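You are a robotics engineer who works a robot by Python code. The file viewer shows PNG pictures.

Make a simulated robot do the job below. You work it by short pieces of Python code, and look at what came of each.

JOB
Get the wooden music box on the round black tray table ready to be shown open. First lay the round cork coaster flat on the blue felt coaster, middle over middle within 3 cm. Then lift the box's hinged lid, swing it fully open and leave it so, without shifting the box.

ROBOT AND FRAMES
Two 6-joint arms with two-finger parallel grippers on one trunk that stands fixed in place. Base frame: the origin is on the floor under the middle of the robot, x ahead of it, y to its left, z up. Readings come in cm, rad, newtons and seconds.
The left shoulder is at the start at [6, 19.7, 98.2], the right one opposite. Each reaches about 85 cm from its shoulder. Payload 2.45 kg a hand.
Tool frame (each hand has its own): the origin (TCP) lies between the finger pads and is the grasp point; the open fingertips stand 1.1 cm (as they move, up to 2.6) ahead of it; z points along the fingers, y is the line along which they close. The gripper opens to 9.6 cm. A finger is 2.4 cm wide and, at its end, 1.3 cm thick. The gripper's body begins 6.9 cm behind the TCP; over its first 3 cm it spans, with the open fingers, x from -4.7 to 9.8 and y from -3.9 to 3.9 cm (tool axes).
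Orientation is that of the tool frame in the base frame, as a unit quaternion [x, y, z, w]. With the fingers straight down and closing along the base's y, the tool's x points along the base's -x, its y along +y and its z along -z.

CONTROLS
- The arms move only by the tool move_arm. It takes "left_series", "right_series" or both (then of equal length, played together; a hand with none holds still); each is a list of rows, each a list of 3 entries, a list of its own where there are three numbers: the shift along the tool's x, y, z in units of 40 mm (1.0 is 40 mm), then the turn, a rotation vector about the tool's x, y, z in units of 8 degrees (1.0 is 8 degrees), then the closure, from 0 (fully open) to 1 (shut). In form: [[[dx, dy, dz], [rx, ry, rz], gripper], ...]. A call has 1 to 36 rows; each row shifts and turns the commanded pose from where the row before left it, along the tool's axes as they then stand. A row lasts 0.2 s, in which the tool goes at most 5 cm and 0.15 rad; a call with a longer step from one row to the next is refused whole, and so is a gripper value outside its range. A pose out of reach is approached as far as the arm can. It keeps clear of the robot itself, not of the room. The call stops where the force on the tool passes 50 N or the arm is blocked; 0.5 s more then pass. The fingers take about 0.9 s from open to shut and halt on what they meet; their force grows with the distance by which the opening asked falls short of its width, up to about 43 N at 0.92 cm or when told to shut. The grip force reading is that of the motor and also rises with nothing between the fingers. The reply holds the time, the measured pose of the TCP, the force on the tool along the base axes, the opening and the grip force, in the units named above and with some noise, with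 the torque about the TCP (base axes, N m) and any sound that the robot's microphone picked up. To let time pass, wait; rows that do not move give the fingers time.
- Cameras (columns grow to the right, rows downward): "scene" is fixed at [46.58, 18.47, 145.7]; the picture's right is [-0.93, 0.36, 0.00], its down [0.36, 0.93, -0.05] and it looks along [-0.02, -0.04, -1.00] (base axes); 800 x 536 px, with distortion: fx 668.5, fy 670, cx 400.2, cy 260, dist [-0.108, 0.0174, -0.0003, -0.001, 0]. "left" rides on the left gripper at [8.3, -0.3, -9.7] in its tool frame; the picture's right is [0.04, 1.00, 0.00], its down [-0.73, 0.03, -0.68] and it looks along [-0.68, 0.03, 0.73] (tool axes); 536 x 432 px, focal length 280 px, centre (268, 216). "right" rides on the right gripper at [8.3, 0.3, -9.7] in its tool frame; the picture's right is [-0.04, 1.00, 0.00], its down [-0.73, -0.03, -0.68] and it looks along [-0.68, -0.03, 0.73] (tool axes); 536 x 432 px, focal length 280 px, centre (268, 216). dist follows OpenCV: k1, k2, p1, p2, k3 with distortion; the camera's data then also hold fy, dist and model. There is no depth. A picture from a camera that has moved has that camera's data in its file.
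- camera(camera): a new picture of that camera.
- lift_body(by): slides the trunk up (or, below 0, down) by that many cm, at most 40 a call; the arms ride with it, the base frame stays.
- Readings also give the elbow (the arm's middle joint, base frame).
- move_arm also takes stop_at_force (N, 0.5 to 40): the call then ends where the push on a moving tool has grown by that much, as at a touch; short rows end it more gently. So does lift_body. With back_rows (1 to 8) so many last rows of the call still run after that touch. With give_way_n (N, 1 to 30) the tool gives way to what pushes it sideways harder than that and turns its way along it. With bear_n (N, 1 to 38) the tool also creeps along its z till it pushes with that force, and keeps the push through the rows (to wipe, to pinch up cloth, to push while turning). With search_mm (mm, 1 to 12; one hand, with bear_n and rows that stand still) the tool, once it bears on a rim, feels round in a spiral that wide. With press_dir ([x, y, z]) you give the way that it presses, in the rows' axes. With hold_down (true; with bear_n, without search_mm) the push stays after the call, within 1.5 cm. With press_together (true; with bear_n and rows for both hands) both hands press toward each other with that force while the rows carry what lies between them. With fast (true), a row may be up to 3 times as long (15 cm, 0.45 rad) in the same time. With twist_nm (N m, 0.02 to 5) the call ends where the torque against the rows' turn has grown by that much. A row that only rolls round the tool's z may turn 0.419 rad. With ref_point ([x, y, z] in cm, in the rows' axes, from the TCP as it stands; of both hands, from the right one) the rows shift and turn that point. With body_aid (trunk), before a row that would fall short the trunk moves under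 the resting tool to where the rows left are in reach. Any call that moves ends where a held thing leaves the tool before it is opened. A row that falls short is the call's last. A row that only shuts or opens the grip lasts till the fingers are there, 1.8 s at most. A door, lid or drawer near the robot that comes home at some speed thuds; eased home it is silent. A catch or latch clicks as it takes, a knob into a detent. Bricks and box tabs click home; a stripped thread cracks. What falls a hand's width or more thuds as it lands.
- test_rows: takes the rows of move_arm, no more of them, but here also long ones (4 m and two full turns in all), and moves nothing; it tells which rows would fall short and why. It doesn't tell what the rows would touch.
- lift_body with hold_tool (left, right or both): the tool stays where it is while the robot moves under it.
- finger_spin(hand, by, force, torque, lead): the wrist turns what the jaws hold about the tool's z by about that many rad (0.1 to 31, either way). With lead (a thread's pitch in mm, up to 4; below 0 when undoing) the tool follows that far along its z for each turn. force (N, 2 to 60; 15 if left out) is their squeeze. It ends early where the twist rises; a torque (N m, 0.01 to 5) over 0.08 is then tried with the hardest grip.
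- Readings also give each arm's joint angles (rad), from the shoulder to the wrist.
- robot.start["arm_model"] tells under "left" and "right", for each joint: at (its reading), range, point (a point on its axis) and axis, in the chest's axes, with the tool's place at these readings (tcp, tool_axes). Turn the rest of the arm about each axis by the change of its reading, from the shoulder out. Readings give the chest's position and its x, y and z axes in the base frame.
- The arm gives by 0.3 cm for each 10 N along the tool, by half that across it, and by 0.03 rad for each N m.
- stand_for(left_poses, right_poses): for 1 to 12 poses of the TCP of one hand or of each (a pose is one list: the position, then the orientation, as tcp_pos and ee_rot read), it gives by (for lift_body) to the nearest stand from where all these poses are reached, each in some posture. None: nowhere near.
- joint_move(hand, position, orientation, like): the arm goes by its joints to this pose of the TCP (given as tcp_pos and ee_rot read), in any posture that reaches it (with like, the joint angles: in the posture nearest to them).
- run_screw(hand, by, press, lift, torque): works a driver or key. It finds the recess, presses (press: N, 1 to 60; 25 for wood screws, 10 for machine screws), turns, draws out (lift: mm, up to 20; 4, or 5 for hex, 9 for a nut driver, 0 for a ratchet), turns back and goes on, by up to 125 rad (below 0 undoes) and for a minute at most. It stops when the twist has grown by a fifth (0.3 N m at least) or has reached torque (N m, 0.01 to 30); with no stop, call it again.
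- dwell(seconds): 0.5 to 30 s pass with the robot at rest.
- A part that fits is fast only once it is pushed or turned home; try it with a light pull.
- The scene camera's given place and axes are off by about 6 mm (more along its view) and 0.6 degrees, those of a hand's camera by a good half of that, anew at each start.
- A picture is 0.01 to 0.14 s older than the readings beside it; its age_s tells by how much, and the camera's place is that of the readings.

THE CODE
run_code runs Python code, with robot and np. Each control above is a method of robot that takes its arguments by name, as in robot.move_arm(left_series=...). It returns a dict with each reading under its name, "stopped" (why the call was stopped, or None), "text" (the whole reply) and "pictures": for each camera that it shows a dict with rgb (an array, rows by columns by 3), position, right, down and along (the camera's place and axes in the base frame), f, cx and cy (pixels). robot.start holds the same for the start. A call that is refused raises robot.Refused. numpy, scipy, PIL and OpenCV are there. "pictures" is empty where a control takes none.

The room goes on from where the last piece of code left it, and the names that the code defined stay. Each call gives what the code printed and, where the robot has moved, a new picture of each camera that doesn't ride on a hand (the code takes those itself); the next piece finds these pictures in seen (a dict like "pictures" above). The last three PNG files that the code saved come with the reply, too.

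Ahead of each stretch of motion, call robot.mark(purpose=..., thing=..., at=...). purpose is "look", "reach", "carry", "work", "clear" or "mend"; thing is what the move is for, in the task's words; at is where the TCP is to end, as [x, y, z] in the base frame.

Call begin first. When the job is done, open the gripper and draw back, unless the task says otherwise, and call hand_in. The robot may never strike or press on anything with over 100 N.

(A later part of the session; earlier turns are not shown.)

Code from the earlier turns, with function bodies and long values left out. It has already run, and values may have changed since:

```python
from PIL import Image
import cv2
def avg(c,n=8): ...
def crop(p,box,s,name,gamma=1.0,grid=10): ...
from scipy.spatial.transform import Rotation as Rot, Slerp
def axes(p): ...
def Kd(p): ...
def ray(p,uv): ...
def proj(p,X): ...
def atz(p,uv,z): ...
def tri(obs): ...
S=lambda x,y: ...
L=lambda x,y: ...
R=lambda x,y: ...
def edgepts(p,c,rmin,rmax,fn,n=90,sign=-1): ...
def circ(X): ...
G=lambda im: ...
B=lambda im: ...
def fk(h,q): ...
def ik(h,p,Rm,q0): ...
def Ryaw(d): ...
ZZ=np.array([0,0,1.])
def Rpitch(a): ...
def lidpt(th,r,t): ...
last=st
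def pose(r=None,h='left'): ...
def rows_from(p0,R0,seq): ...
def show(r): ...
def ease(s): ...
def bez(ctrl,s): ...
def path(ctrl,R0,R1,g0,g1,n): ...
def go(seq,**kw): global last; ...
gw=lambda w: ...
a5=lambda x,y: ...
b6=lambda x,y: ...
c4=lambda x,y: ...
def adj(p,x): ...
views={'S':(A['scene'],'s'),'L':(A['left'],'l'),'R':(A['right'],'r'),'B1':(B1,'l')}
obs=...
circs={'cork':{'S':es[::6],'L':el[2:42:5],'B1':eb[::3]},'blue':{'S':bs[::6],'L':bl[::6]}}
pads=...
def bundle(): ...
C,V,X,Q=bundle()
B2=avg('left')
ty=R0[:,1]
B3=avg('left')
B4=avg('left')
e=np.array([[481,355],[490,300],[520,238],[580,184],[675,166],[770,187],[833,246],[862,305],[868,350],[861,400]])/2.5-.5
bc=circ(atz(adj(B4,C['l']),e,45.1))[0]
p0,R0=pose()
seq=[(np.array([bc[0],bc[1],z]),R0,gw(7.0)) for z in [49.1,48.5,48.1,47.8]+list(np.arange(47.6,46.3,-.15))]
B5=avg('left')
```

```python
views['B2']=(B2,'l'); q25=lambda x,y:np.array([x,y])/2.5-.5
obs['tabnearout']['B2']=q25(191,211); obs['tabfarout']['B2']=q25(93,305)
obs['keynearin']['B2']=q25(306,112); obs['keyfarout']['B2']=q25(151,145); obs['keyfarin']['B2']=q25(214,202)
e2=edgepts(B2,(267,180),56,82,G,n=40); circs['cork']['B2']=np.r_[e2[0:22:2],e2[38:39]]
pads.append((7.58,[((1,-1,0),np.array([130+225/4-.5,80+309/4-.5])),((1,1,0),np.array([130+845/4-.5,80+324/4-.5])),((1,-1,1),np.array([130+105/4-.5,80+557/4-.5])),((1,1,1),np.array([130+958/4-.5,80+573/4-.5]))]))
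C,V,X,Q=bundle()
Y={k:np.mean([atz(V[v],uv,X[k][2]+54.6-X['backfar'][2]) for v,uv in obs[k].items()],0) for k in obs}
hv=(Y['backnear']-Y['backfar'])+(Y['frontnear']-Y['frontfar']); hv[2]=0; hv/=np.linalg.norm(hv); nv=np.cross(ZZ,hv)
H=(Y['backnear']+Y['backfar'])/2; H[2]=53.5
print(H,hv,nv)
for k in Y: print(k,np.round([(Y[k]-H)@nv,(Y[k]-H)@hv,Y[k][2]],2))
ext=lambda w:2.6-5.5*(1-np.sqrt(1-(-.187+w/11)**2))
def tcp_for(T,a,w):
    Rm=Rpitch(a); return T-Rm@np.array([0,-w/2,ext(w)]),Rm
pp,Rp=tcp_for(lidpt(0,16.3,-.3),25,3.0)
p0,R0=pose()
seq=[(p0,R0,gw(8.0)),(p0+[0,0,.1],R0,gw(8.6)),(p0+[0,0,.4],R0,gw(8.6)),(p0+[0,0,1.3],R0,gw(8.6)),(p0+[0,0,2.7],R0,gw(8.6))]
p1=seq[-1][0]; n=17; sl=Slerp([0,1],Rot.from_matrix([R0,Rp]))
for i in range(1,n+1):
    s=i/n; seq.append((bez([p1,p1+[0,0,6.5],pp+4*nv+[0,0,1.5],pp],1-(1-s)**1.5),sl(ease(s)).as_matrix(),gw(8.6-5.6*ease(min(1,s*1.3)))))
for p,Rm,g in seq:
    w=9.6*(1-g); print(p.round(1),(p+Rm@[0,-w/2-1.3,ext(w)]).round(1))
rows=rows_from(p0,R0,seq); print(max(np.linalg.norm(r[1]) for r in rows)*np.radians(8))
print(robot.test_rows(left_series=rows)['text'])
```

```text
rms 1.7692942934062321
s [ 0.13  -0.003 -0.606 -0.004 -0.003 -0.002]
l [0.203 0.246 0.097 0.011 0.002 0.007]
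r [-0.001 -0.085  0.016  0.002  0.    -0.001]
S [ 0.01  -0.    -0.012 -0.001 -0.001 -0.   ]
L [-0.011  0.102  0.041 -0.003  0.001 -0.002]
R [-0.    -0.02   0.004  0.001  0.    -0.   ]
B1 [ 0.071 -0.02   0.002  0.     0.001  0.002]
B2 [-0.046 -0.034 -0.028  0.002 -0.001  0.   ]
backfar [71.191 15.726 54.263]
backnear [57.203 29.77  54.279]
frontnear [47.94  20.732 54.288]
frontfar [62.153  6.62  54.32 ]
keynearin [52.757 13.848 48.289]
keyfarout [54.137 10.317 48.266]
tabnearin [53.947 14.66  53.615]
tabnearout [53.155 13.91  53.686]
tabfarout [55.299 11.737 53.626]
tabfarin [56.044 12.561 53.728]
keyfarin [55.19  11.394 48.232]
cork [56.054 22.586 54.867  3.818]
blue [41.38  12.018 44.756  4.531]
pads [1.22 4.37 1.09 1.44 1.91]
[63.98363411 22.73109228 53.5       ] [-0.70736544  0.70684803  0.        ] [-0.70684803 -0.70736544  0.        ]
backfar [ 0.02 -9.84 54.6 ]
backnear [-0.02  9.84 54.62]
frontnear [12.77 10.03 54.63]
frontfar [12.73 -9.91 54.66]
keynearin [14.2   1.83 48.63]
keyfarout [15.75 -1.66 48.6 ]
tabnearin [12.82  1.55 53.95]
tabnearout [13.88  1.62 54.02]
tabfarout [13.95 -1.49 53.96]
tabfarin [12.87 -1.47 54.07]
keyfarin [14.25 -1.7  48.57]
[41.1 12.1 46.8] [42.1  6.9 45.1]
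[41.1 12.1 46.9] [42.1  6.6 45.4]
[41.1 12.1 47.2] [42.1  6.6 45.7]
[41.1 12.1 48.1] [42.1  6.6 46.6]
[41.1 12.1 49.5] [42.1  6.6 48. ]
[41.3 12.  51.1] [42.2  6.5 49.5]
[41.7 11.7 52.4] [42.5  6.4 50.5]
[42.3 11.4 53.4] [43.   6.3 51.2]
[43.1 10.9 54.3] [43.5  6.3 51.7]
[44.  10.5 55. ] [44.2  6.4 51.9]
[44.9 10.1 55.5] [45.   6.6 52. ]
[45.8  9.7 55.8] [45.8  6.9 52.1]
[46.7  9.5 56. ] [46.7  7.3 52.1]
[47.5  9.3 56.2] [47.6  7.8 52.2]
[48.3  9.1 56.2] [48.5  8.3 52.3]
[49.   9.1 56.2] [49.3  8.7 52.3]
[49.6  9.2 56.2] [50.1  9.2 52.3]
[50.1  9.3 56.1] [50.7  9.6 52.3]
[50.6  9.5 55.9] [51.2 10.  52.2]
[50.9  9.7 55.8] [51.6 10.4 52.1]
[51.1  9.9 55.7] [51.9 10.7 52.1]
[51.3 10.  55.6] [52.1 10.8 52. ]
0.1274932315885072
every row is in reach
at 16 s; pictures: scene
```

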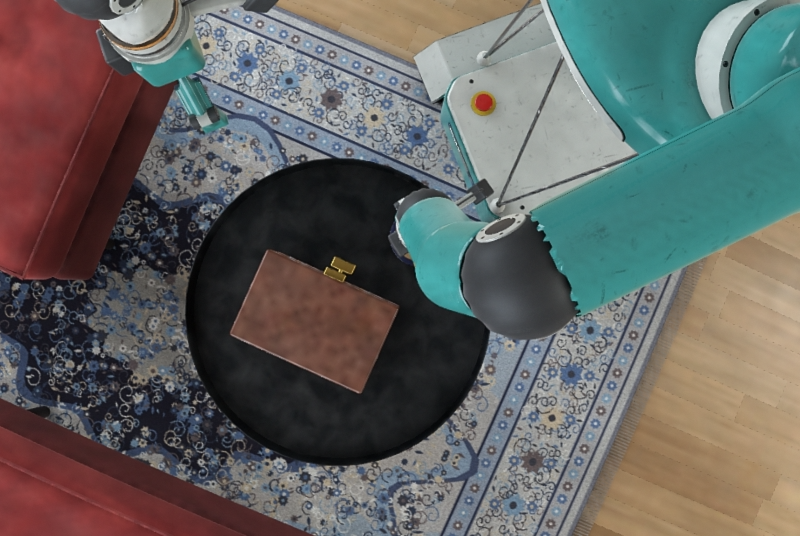

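```python
robot.mark(purpose='clear',thing='round cork coaster',at=p1.tolist())
r=go([(p0,R0,gw(8.6)),(p0+[0,0,.4],R0,gw(8.6)),(p0+[0,0,1.4],R0,gw(8.6)),(p1,R0,gw(8.6))])
assert r['stopped'] is None and r['left_width']>8.3
robot.mark(purpose='reach',thing="music box's hinged lid",at=tcp_for(lidpt(0,13.25,-.5),25,3.0)[0].tolist())
r=go(seq[5:])
B6=avg('left'); rB6=last; S6=avg('scene')
crop(B6,(0,0,536,330),2.5,'l.png',0.7,20)
crop(S6,(220,180,470,400),5,'s.png',0.7,20)
```

```text
stopped None
time_s 18.0
left_tcp_pos [41.28, 12.11, 49.74]
left_ee_rot [-0.086, 0.996, 0.0, 0.004]
left_ft_force [-0.1, 0.1, 1.1]
left_moment [0.03, -0.01, -0.01]
left_width 8.57
left_gripper_force 0.0
left_joint angles [0.103, 1.456, 0.0, 1.71, -1.71, 0.335, 1.785]
chest position [-1.81, -1.9, 98.59]
stopped None
time_s 22.4
left_tcp_pos [51.11, 9.98, 55.37]
left_ee_rot [0.321, 0.781, 0.496, 0.203]
left_ft_force [0.8, 0.3, -0.2]
left_moment [0.01, -0.03, 0.04]
left_width 3.07
left_gripper_force 0.1
left_joint angles [-0.288, 1.81, 0.0, 1.388, -1.99, 1.386, 1.374]
chest position [-1.81, -1.91, 98.6]
at 22 s; pictures: scene, l.png, s.png
```

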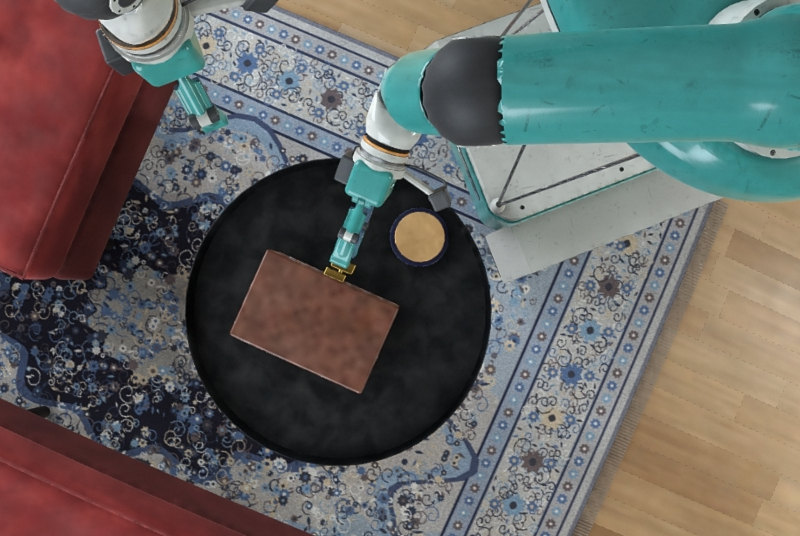

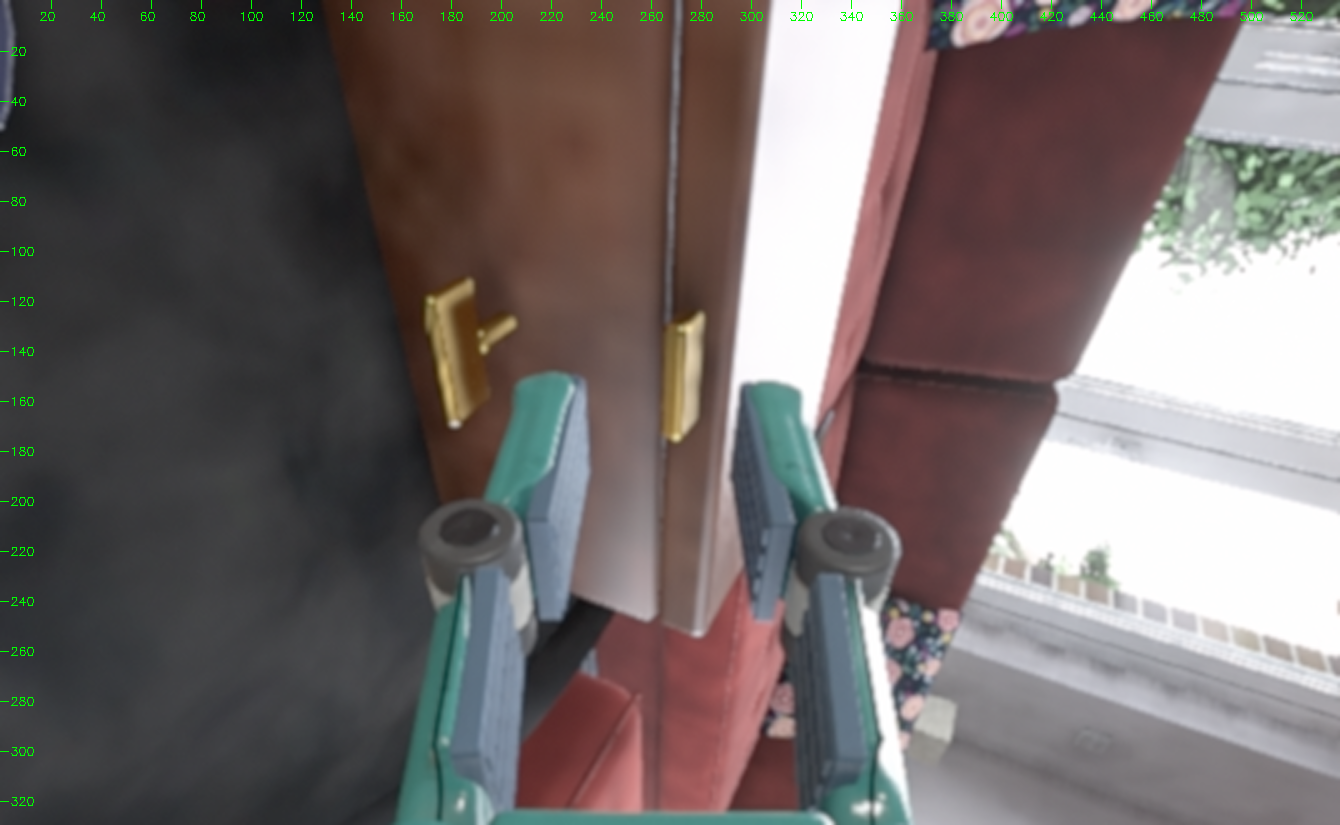

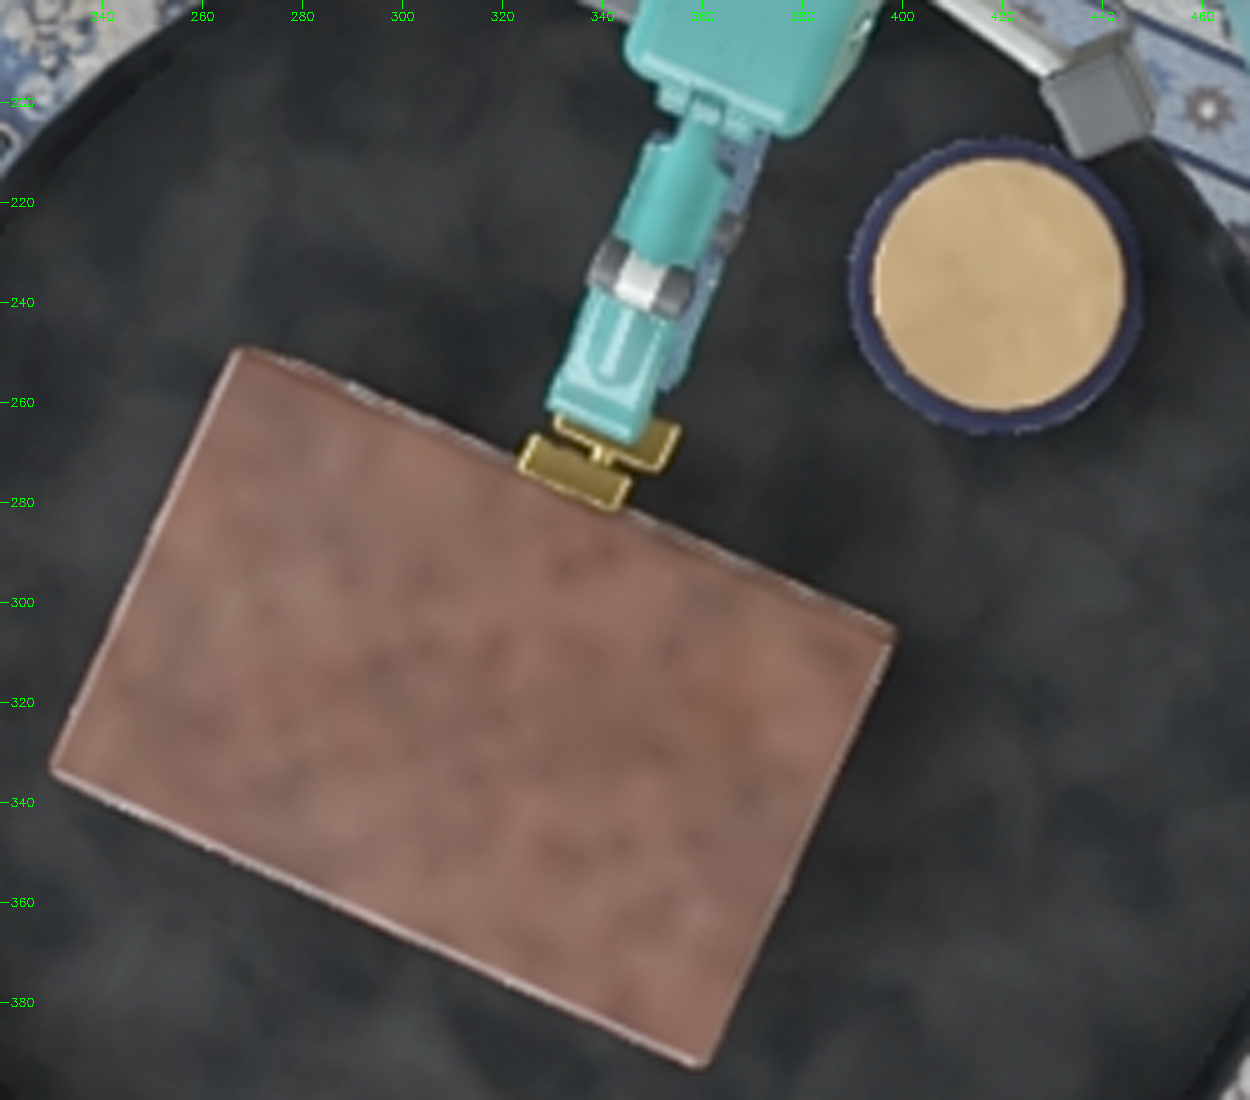

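```python
def boxc(X): X=np.array(X); return np.round([(X-H)@nv,(X-H)@hv,X[2]],2)
def bp(u,h,z): return np.array([H[0],H[1],0])+u*nv+h*hv+z*ZZ
def atplane(p,uv,nrm,d):
    v=ray(p,uv); t=(d-(p['position']-H)@nrm)/(v@nrm); return boxc(p['position']+t*v)
V6=adj(B6,C['l']); t6,R6=pose()
print('lower tip',boxc(t6+R6@[0,-1.53,2.58]),'upper',boxc(t6+R6@[0,1.53,2.58]),'cam',boxc(V6['position']))
box=(195,100,345,265); s=8
a=crop(B6,box,s,None,0.7,10)
def dot(a,uv,box,s,col): cv2.circle(a,(int((uv[0]-box[0]+.5)*s),int((uv[1]-box[1]+.5)*s)),4,col,-1)
for k in Y: dot(a,proj(V6,Y[k]),box,s,(255,0,0))
for sx in (1,-1):
    for sy in (1,-1): dot(a,proj(V6,t6+R6@[sx*1.22,sy*1.53,2.58]),box,s,(0,255,0))
Image.fromarray(a).save('l.png')
for nm,uv in [('lid top',q25(741,250)),('lid bottom',q25(675,250)),('body top',q25(668,250)),('body bottom',q25(378,250)),('far top',q25(704,637)),('far body',q25(656,622))]: print(nm,atplane(V6,uv,nv,12.8))
for uv in [(546,412),(637,447)]: print('scene upper tip',boxc(atz(V['S'],[220+uv[0]/5-.5,180+uv[1]/5-.5],56.3)))
```

```text
lower tip [16.44  0.11 52.89] upper [15.13  0.11 55.66] cam [27.11  7.97 59.55]
lid top [12.8   2.76 54.72]
lid bottom [12.8   2.49 53.2 ]
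body top [12.8   2.46 53.04]
body bottom [12.8   0.92 44.44]
far top [12.8  -9.62 54.77]
far body [12.8  -9.77 53.02]
scene upper tip [14.62 -1.2  56.3 ]
scene upper tip [14.75  1.43 56.3 ]
at 22 s; pictures: l.png
```

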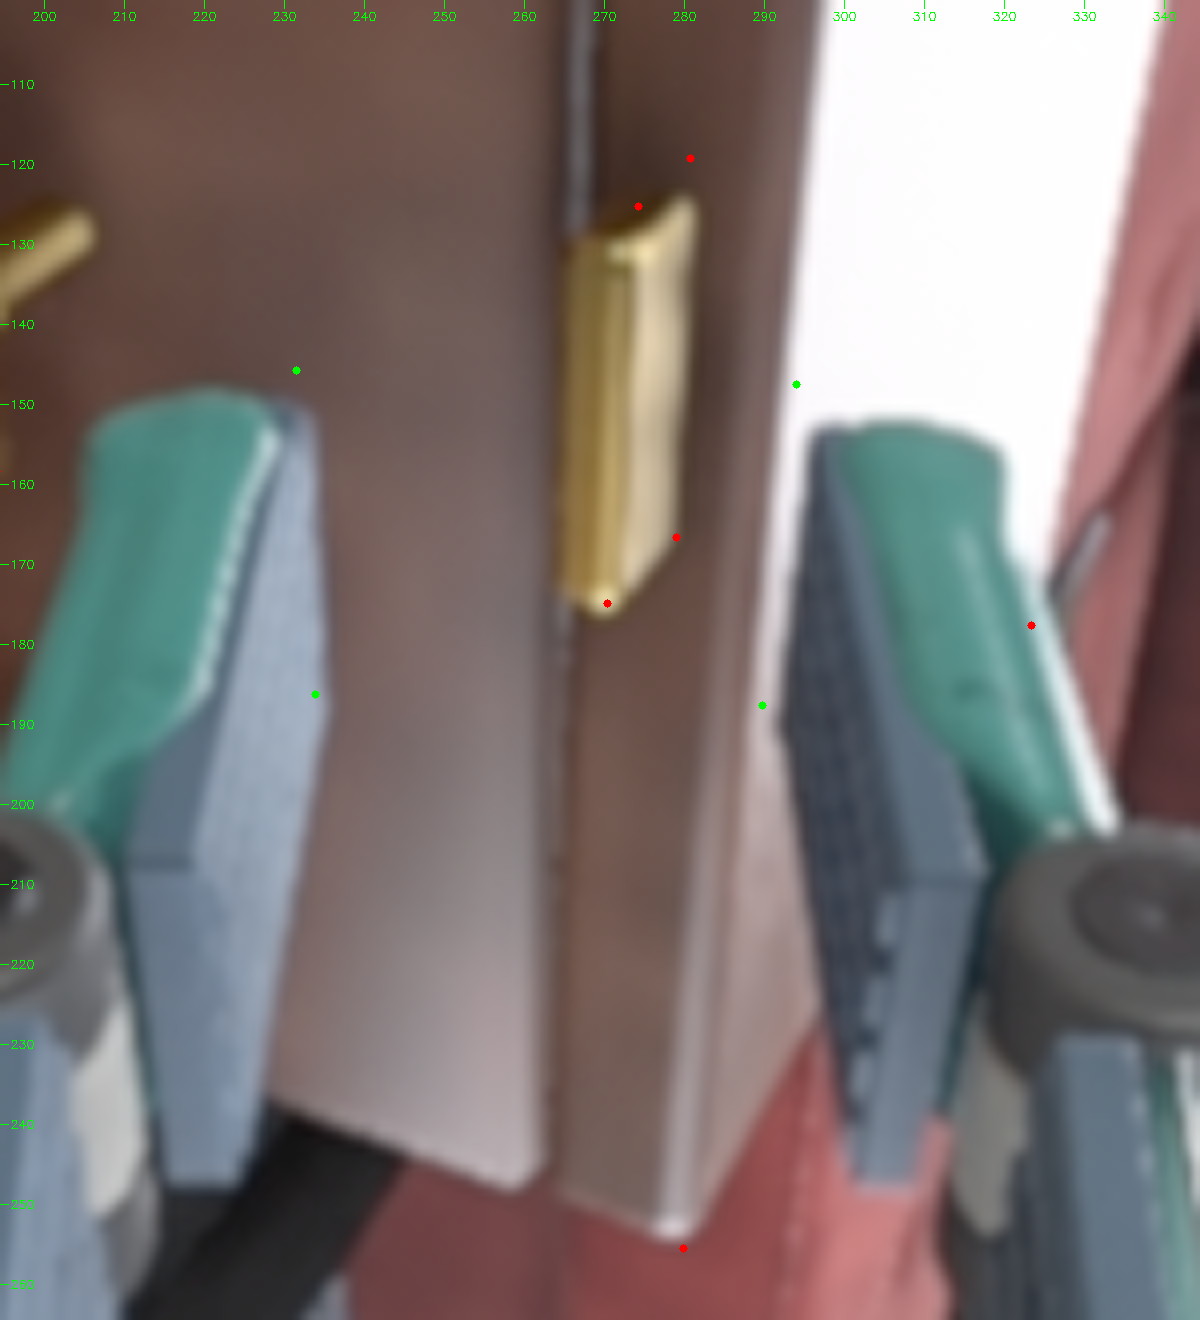

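```python
H[2]=53.15
p0,R0=pose()
pi_,Ri=tcp_for(bp(13.15,0.03,52.85),25,3.05)
robot.mark(purpose='reach',thing="music box's hinged lid",at=pi_.tolist())
r=go(path([p0,pi_],R0,Ri,gw(3.0),gw(3.0),9),stop_at_force=2.5)
B7=avg('left'); rB7=last; S7=avg('scene')
crop(B7,(150,90,390,300),5,'l.png',0.7,20)
crop(S7,(220,180,470,400),5,'s.png',0.7,20)
t,Rm=pose(); print('lower tip',boxc(t+Rm@[0,-1.53,2.58]))
```

```text
stopped None
time_s 24.4
left_tcp_pos [53.31, 12.3, 55.39]
left_ee_rot [0.326, 0.778, 0.496, 0.206]
left_ft_force [0.6, 0.3, -0.7]
left_moment [0.06, 0.03, -0.01]
left_width 3.07
left_gripper_force 0.2
left_joint angles [-0.208, 1.794, 0.0, 1.356, -2.072, 1.368, 1.326]
chest position [-1.81, -1.9, 98.6]
lower tip [13.23  0.17 52.91]
at 24 s; pictures: scene, l.png, s.png
```

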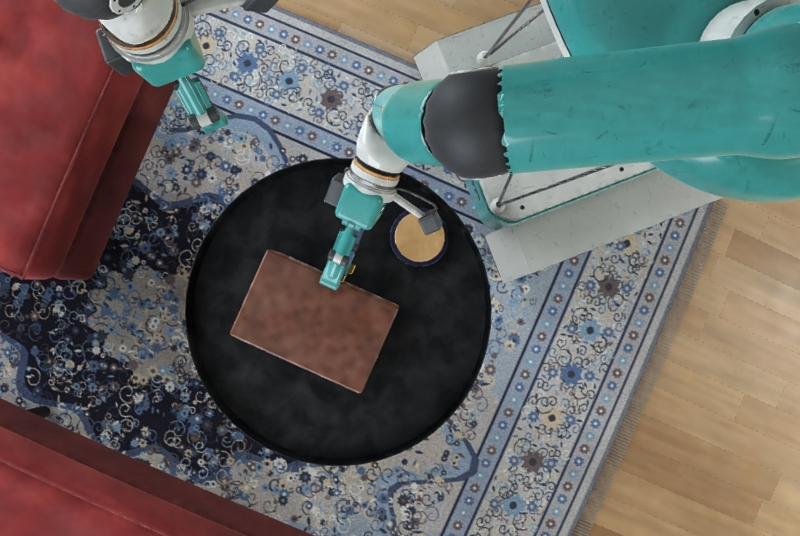

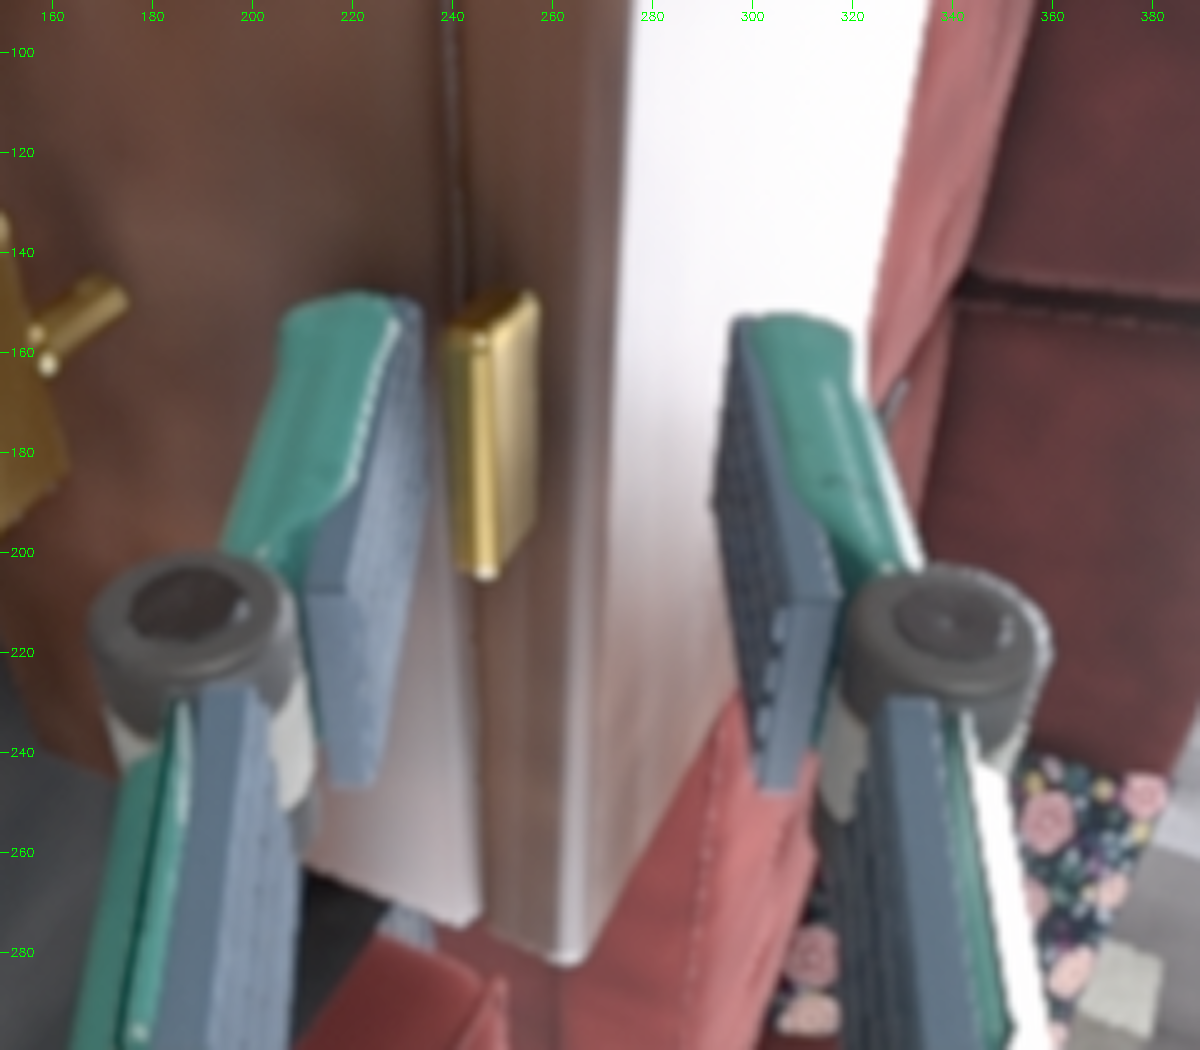

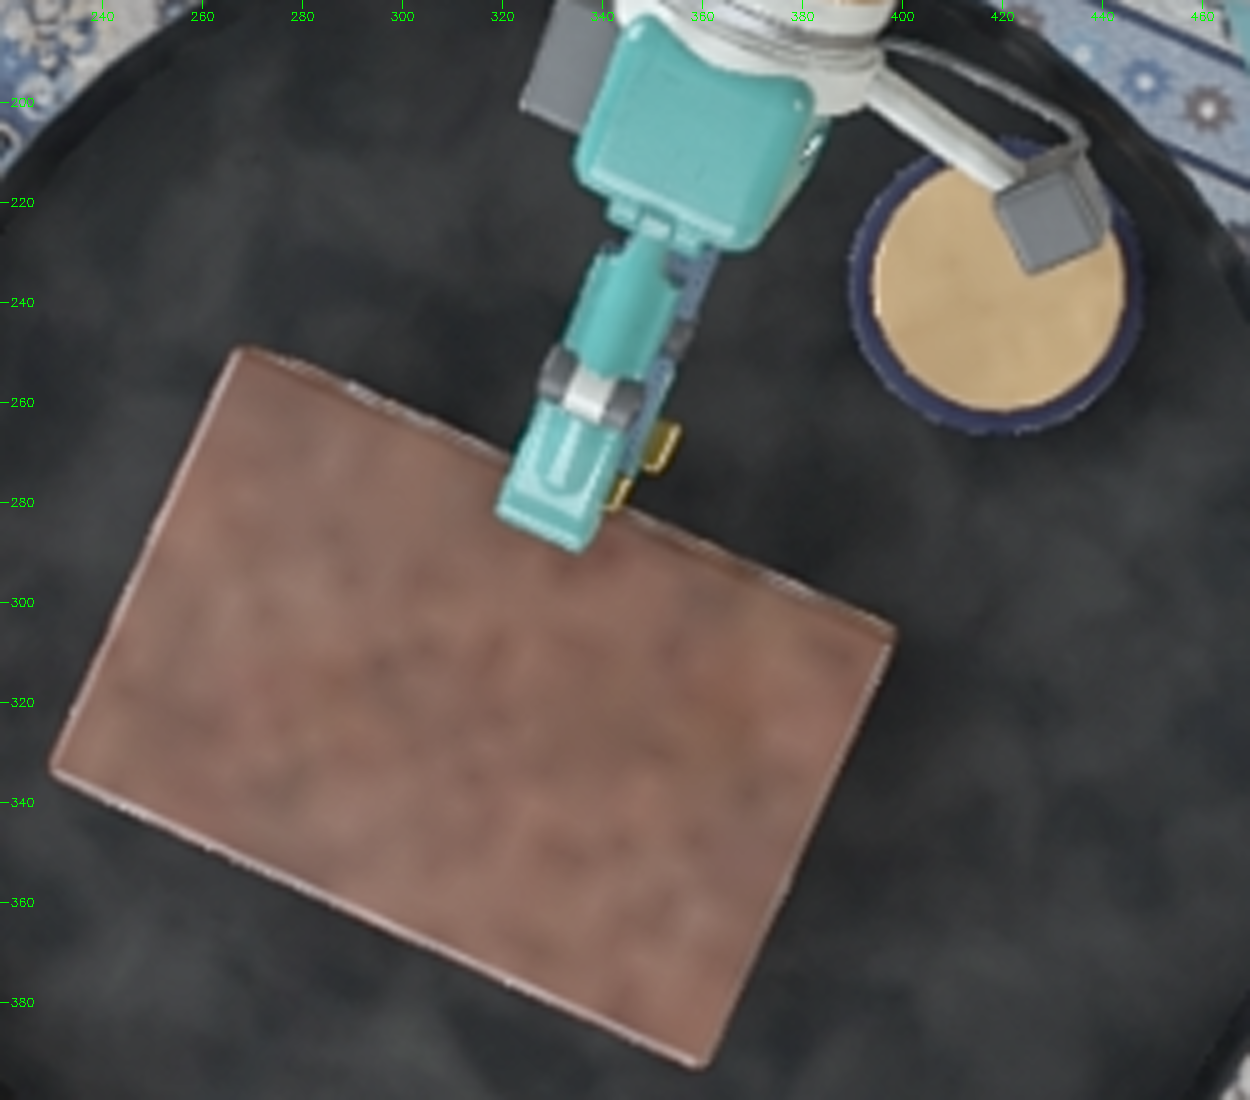

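```python
from scipy.interpolate import PchipInterpolator as PC
alpha=PC([0,20,45,70,90,110,125],[25,38,51,63,71,78,82])
rT=PC([0,7,24,130],[13.15,13.05,11.7,11.7])
def arc(th,w):
    a=float(alpha(th)); d=np.radians(a-th); r=float(rT(th))
    t=.32-(13.95-r)*np.tan(d)
    if r<12.8: t=min(t,.05-(12.8-r)*np.tan(d),.05)
    p,Rm=tcp_for(lidpt(th,r,t),a,w+.05); return p,Rm,gw(w)
print(robot.test_rows(left_series=rows_from(*pose(),[arc(t,3) for t in range(0,121,5)]))['text'])
robot.mark(purpose='work',thing="music box's hinged lid",at=arc(105,2.5)[0].tolist())
r=go([arc(t,3.0) for t in [0,1,2.5]+list(np.arange(4,31,2))],stop_at_force=6)
B8=avg('left'); rB8=last; S8=avg('scene')
crop(B8,(0,0,536,330),2.5,'l.png',0.7,20)
crop(S8,(220,180,470,400),5,'s.png',0.7,20)
print([l for l in r['text'].split('\n') if 'sound' in l.lower()])
```

```text
every row is in reach
stopped None
time_s 28.2
left_tcp_pos [56.27, 15.1, 61.51]
left_ee_rot [0.351, 0.849, 0.364, 0.152]
left_ft_force [-0.9, -2.6, -0.3]
left_moment [-0.01, 0.05, 0.03]
left_width 3.12
left_gripper_force 0.5
left_joint angles [-0.147, 1.421, 0.0, 1.593, -1.967, 1.0, 1.155]
chest position [-1.8, -1.91, 98.6]
[]
at 28 s; pictures: scene, l.png, s.png
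```

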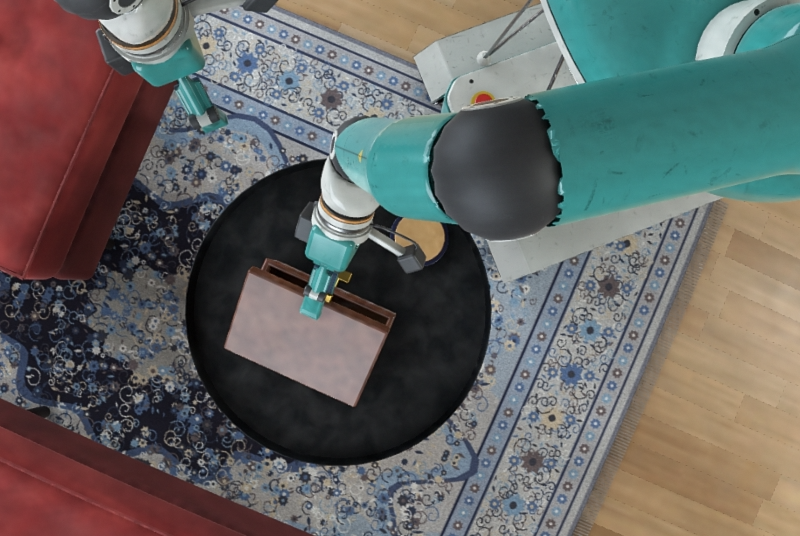

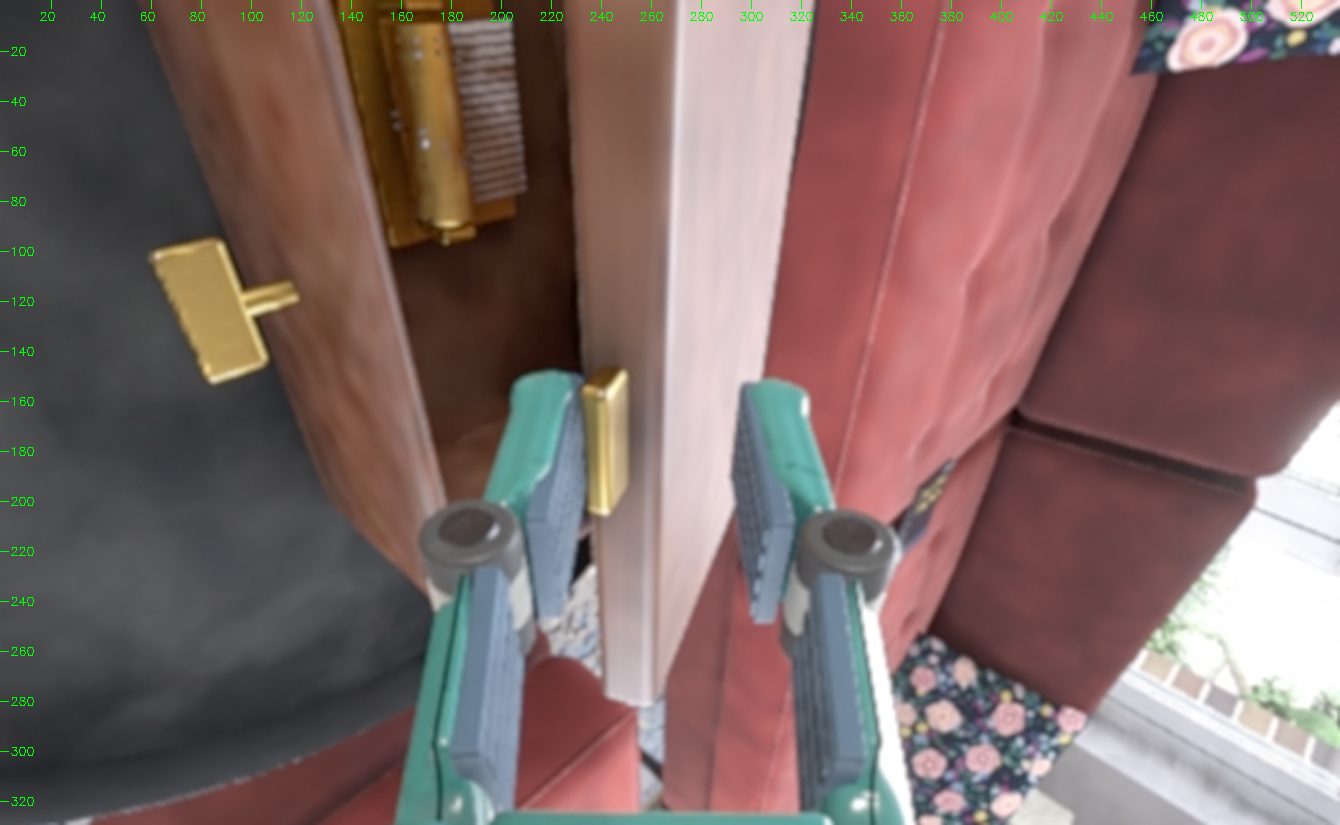

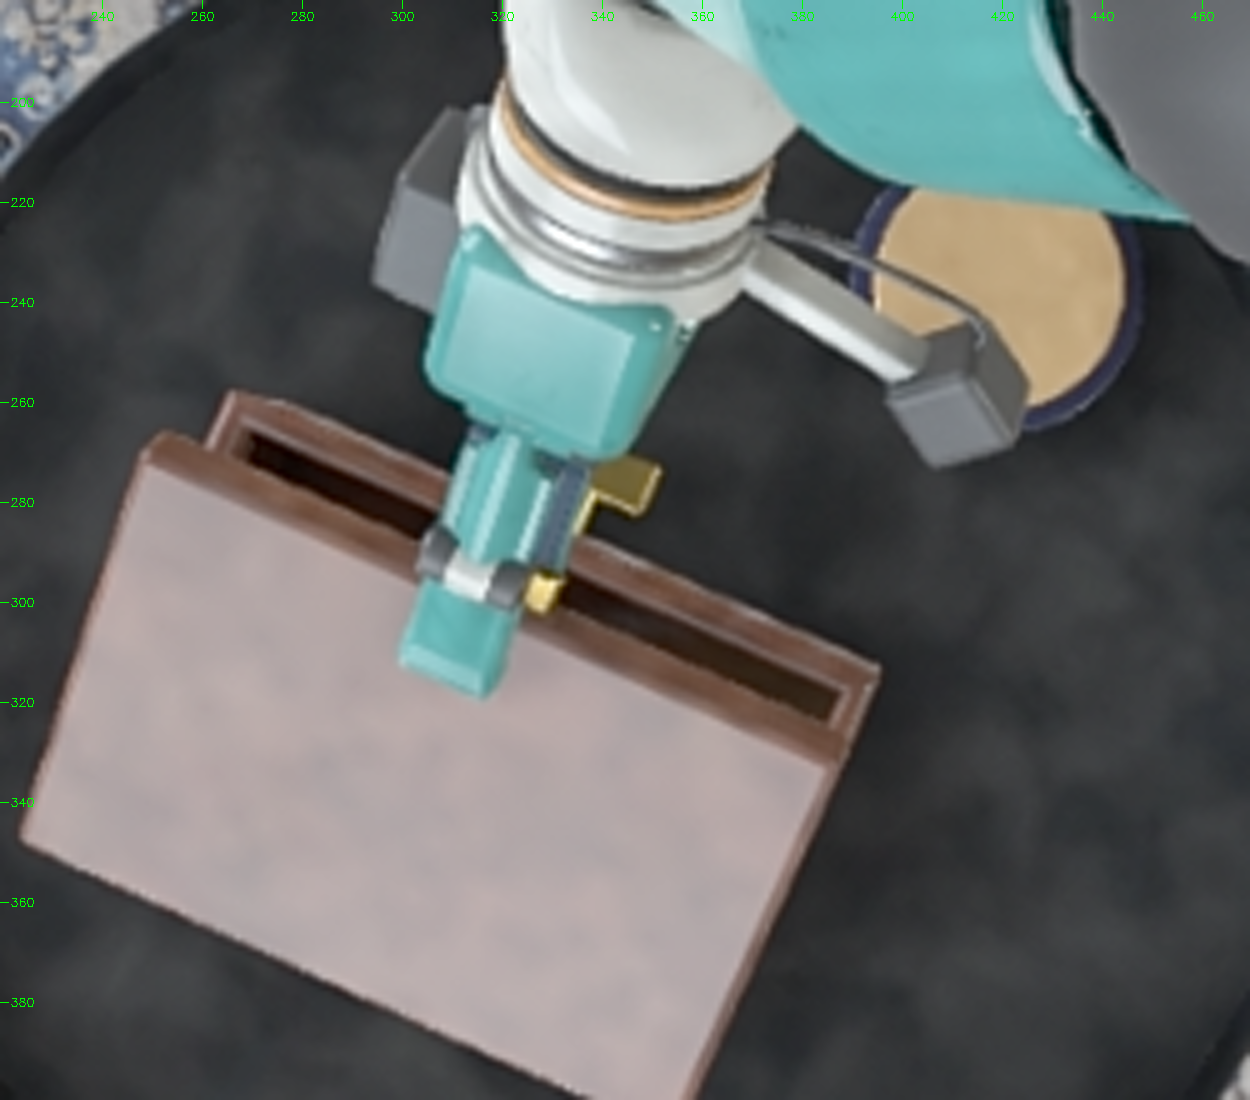

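```python
s5=lambda x,y:np.array([220+x/5-.5,180+y/5-.5])
for nm,a_,b_,z in [('key',(681,428),(662,468),48.6),('near',(897,631),(881,667),53.05),('far',(246,345),(229,389),53.05)]:
    print(nm,boxc(atz(V['S'],s5(*a_),z)),boxc(atz(V['S'],s5(*b_),z)))
print('S6 lower tip',boxc(atz(V['S'],s5(676,391),52.9)))
for nm,p_,uvs in [('B6',B6,[q25(426,296),q25(452,431)]),('B8',B8,[q25(148,253),q25(211,386)])]:
    print(nm,[boxc(atz(adj(p_,C['l']),uv,48.6)) for uv in uvs])
a=np.hstack([crop(p_,(205,135,325,225),6,None,0.8,10) for p_ in (B7,B8)]); Image.fromarray(a).save('l.png')
a=np.hstack([crop(p_,(295,240,365,325),7,None,0.7,10) for p_ in (S6,S7,S8)]); Image.fromarray(a).save('s.png')
crop(S8,(215,245,405,415),7,'t.png',0.7)
for th,al in [(90,90),(95,95),(100,100),(100,96),(105,95),(105,92),(110,92),(110,88),(115,88),(120,85)]:
    sq=[tcp_for(lidpt(t,13.1,.4),t,.5)+(1,) for t in (45,60,75)]+[tcp_for(lidpt(th,13.1,.4),al,.5)+(1,)]
    print(th,al,robot.test_rows(left_series=rows_from(*pose(),sq))['text'])
```

```text
key [15.73  1.7  48.6 ] [14.44  1.67 48.6 ]
near [12.99  9.86 53.05] [11.9   9.85 53.05]
far [ 12.88 -10.08  53.05] [ 11.56 -10.01  53.05]
S6 lower tip [16.6   1.49 52.9 ]
B6 [array([15.71,  1.56, 48.6 ]), array([15.75, -1.88, 48.6 ])]
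B8 [array([14.42,  1.57, 48.6 ]), array([14.36, -1.87, 48.6 ])]
90 90 every row is in reach
95 95 every row is in reach
100 100 left hand would fall short: row 4 (row 4: the arm is stretched; short by 1.1 cm and 0.07 rad; no clear posture reaches the last pose from here; it does with the tool turned by [0.367, -0.367, 0.0] rad about the base axes; with body_aid the robot looks for a place from which the rows are in reach)
100 96 left hand would fall short: row 4 (row 4: the arm is stretched; short by 0.5 cm and 0.035 rad; no clear posture reaches the last pose from here; it does with the tool turned by [0.0, -0.262, 0.017] rad about the base axes; with body_aid the robot looks for a place from which the rows are in reach)
105 95 left hand would fall short: row 4 (row 4: the arm is stretched; short by 0.8 cm and 0.035 rad; no clear posture reaches the last pose from here; it does with the tool turned by [0.0, -0.262, 0.017] rad about the base axes; with body_aid the robot looks for a place from which the rows are in reach)
105 92 left hand would fall short: row 4 (row 4: the arm is stretched; short by 0.4 cm and 0.017 rad; the last pose is in reach with the trunk moved by -5.0 cm; with body_aid the robot looks for a place from which the rows are in reach)
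110 92 left hand would fall short: row 4 (row 4: the arm is stretched; short by 0.9 cm and 0.035 rad; no clear posture reaches the last pose from here; it does with the tool turned by [0.0, -0.262, 0.0] rad about the base axes; with body_aid the robot looks for a place from which the rows are in reach)
110 88 every row is in reach
115 88 left hand would fall short: row 4 (row 4: the arm is stretched; short by 0.7 cm and 0.017 rad; the last pose is in reach with the trunk moved by -5.0 cm; with body_aid the robot looks for a place from which the rows are in reach)
120 85 left hand would fall short: row 4 (row 4: the arm is stretched; short by 0.5 cm and 0.0 rad; the last pose is in reach with the trunk moved by -5.0 cm; with body_aid the robot looks for a place from which the rows are in reach)
at 28 s; pictures: scene, l.png, s.png, t.png
```

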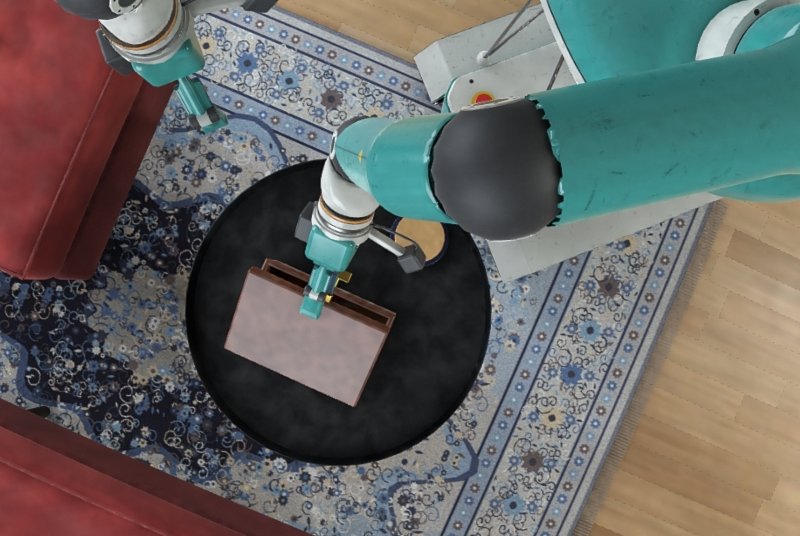

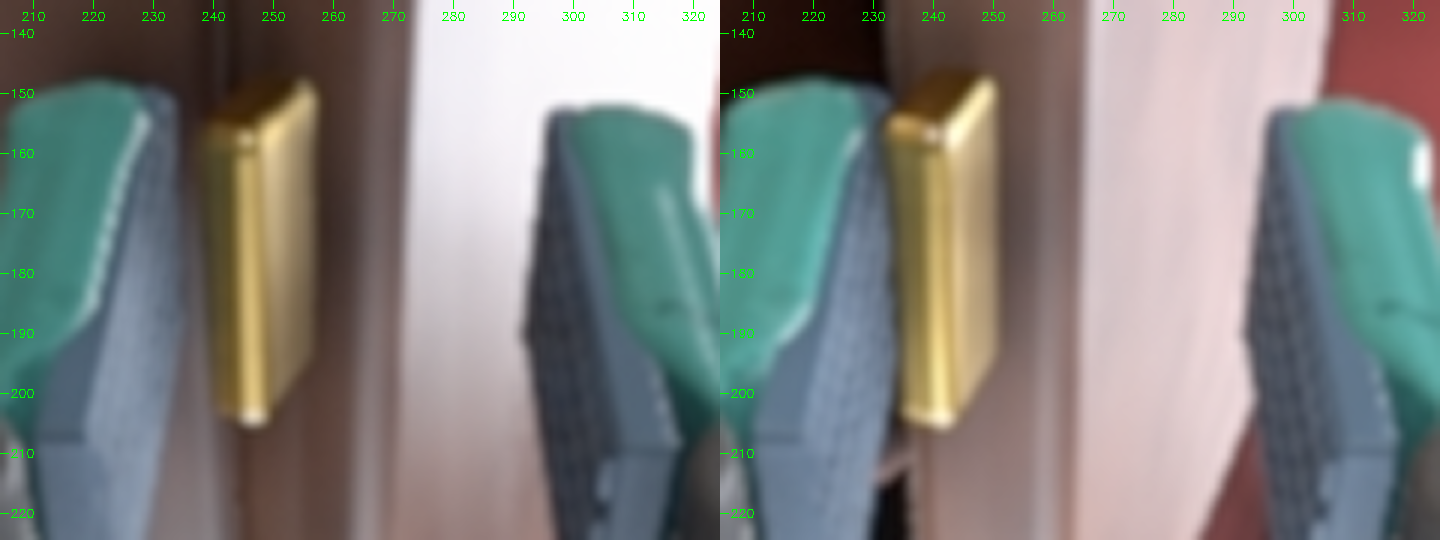

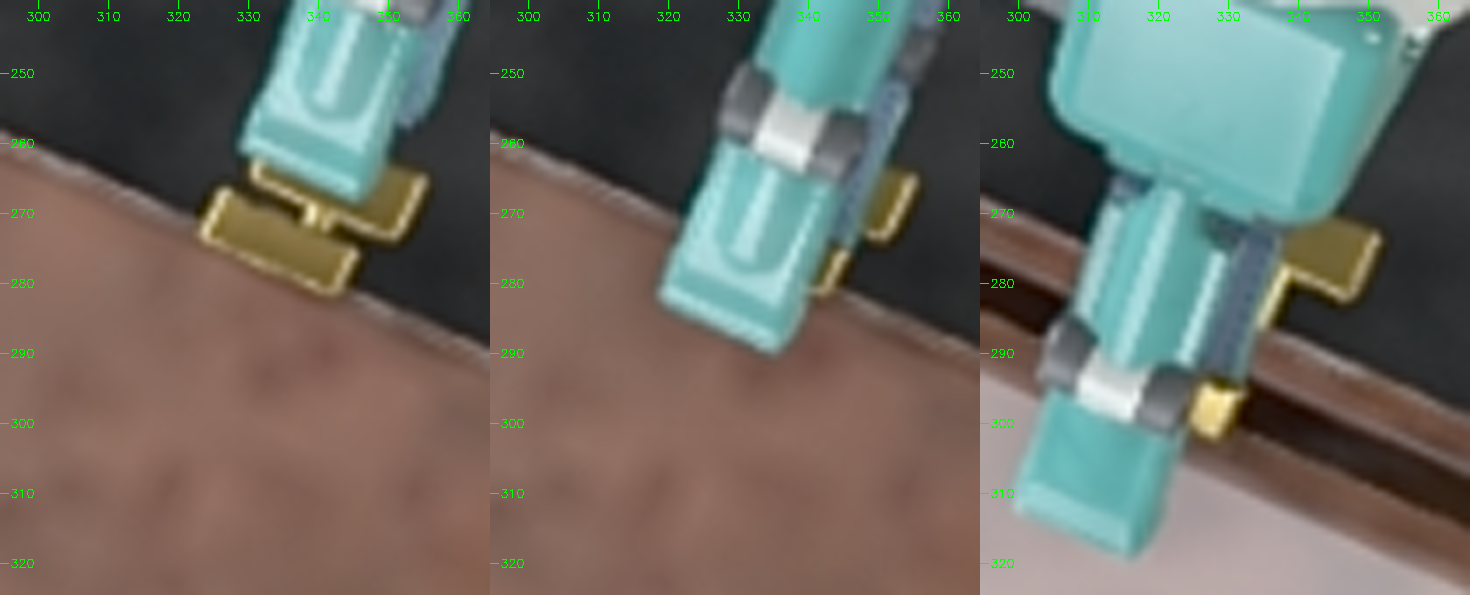

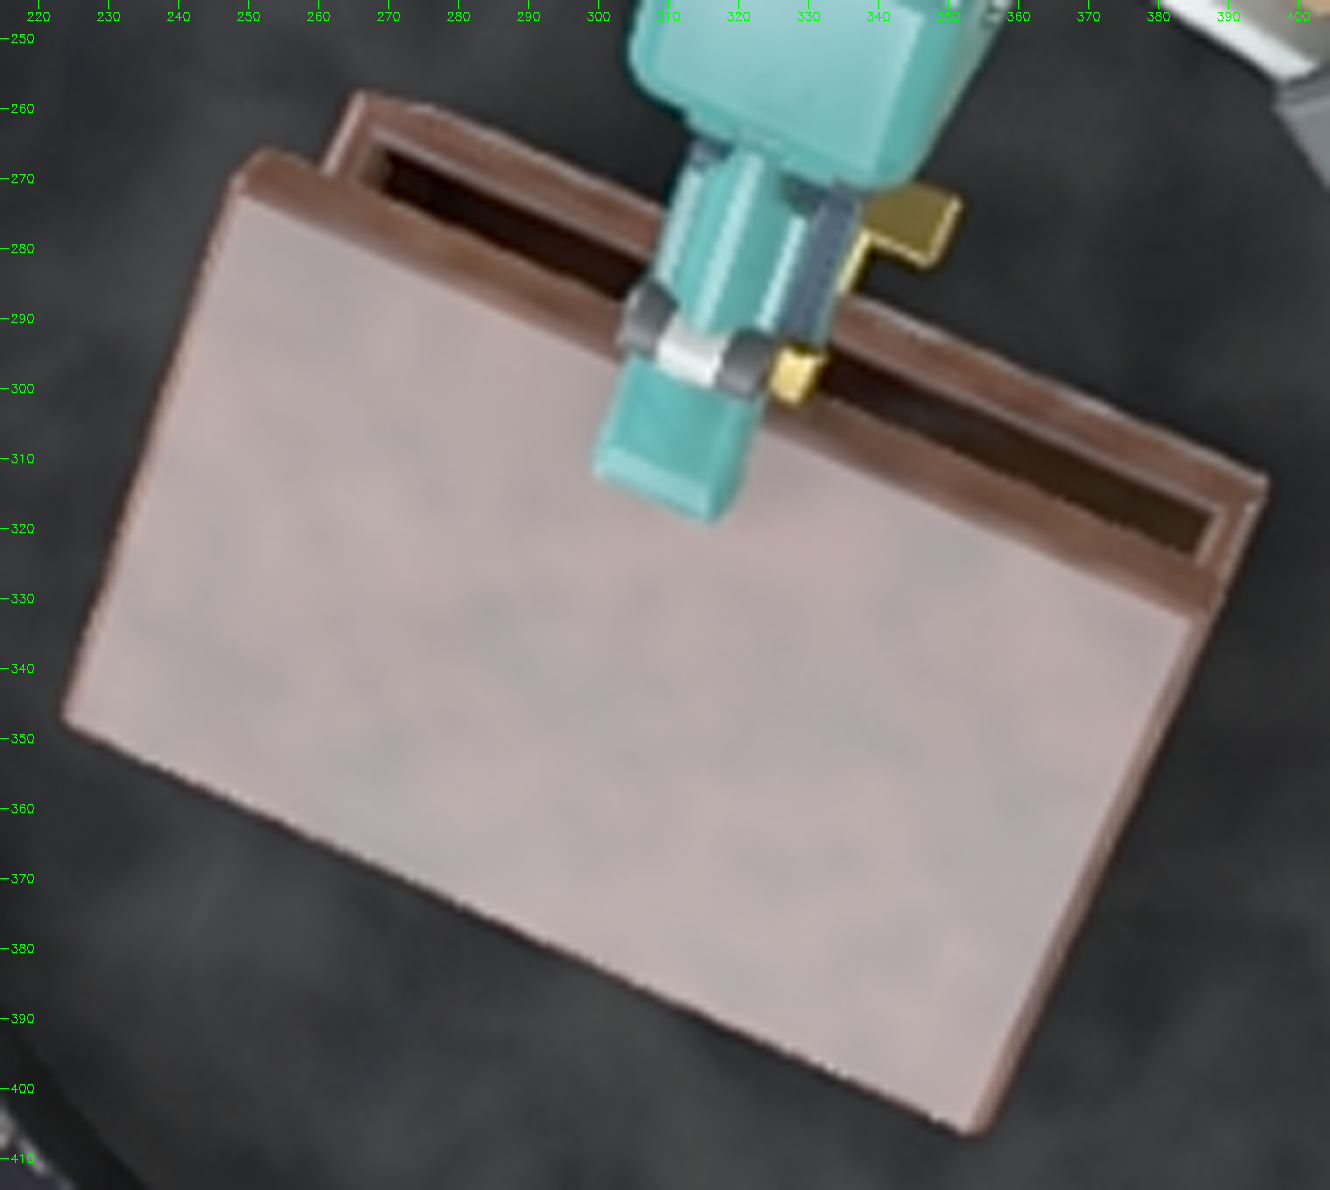

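```python
H0=H.copy(); H=H0-1.25*nv
p0,R0=pose()
E=p0+R0@[0,-1.56,1.7]; e=E-H; print('E',boxc(E),np.hypot(e@nv,e[2]),np.degrees(np.arctan2(e[2],e@nv)-.35/13.95))
rE=np.hypot(e@nv,e[2]); th0=np.degrees(np.arctan2(e[2],e@nv)-.35/13.95); hE=e@hv
assert abs(rE-13.95)<.3
def atE(th,a,w,r=None):
    Rm=Rpitch(a); return lidpt(th,r or rE,.35)+hE*hv-Rm@[0,-(w+.07)/2,1.7],Rm,gw(w)
seq=[]
for i in range(1,9):
    s=ease(i/8); seq.append(atE(th0+(36.3-th0)*s,43.5-5.5*s,3.0-1.7*s))
robot.mark(purpose='mend',thing='wooden music box',at=(seq[-1][0]+1.25*nv).tolist())
r=go(seq,stop_at_force=6)
B9=avg('left'); rB9=last; S9=avg('scene')
crop(B9,(150,90,390,300),5,'l.png',0.7,20)
crop(S9,(215,245,405,415),7,'t.png',0.7)
```

```text
E [11.94  0.06 59.21] 13.390819717495338 25.460927906165924
Traceback (most recent call last):
  File "code21", line 6, in <module>
    assert abs(rE-13.95)<.3
           ^^^^^^^^^^^^^^^^
AssertionError
at 28 s; pictures: none, as the robot has not moved
```

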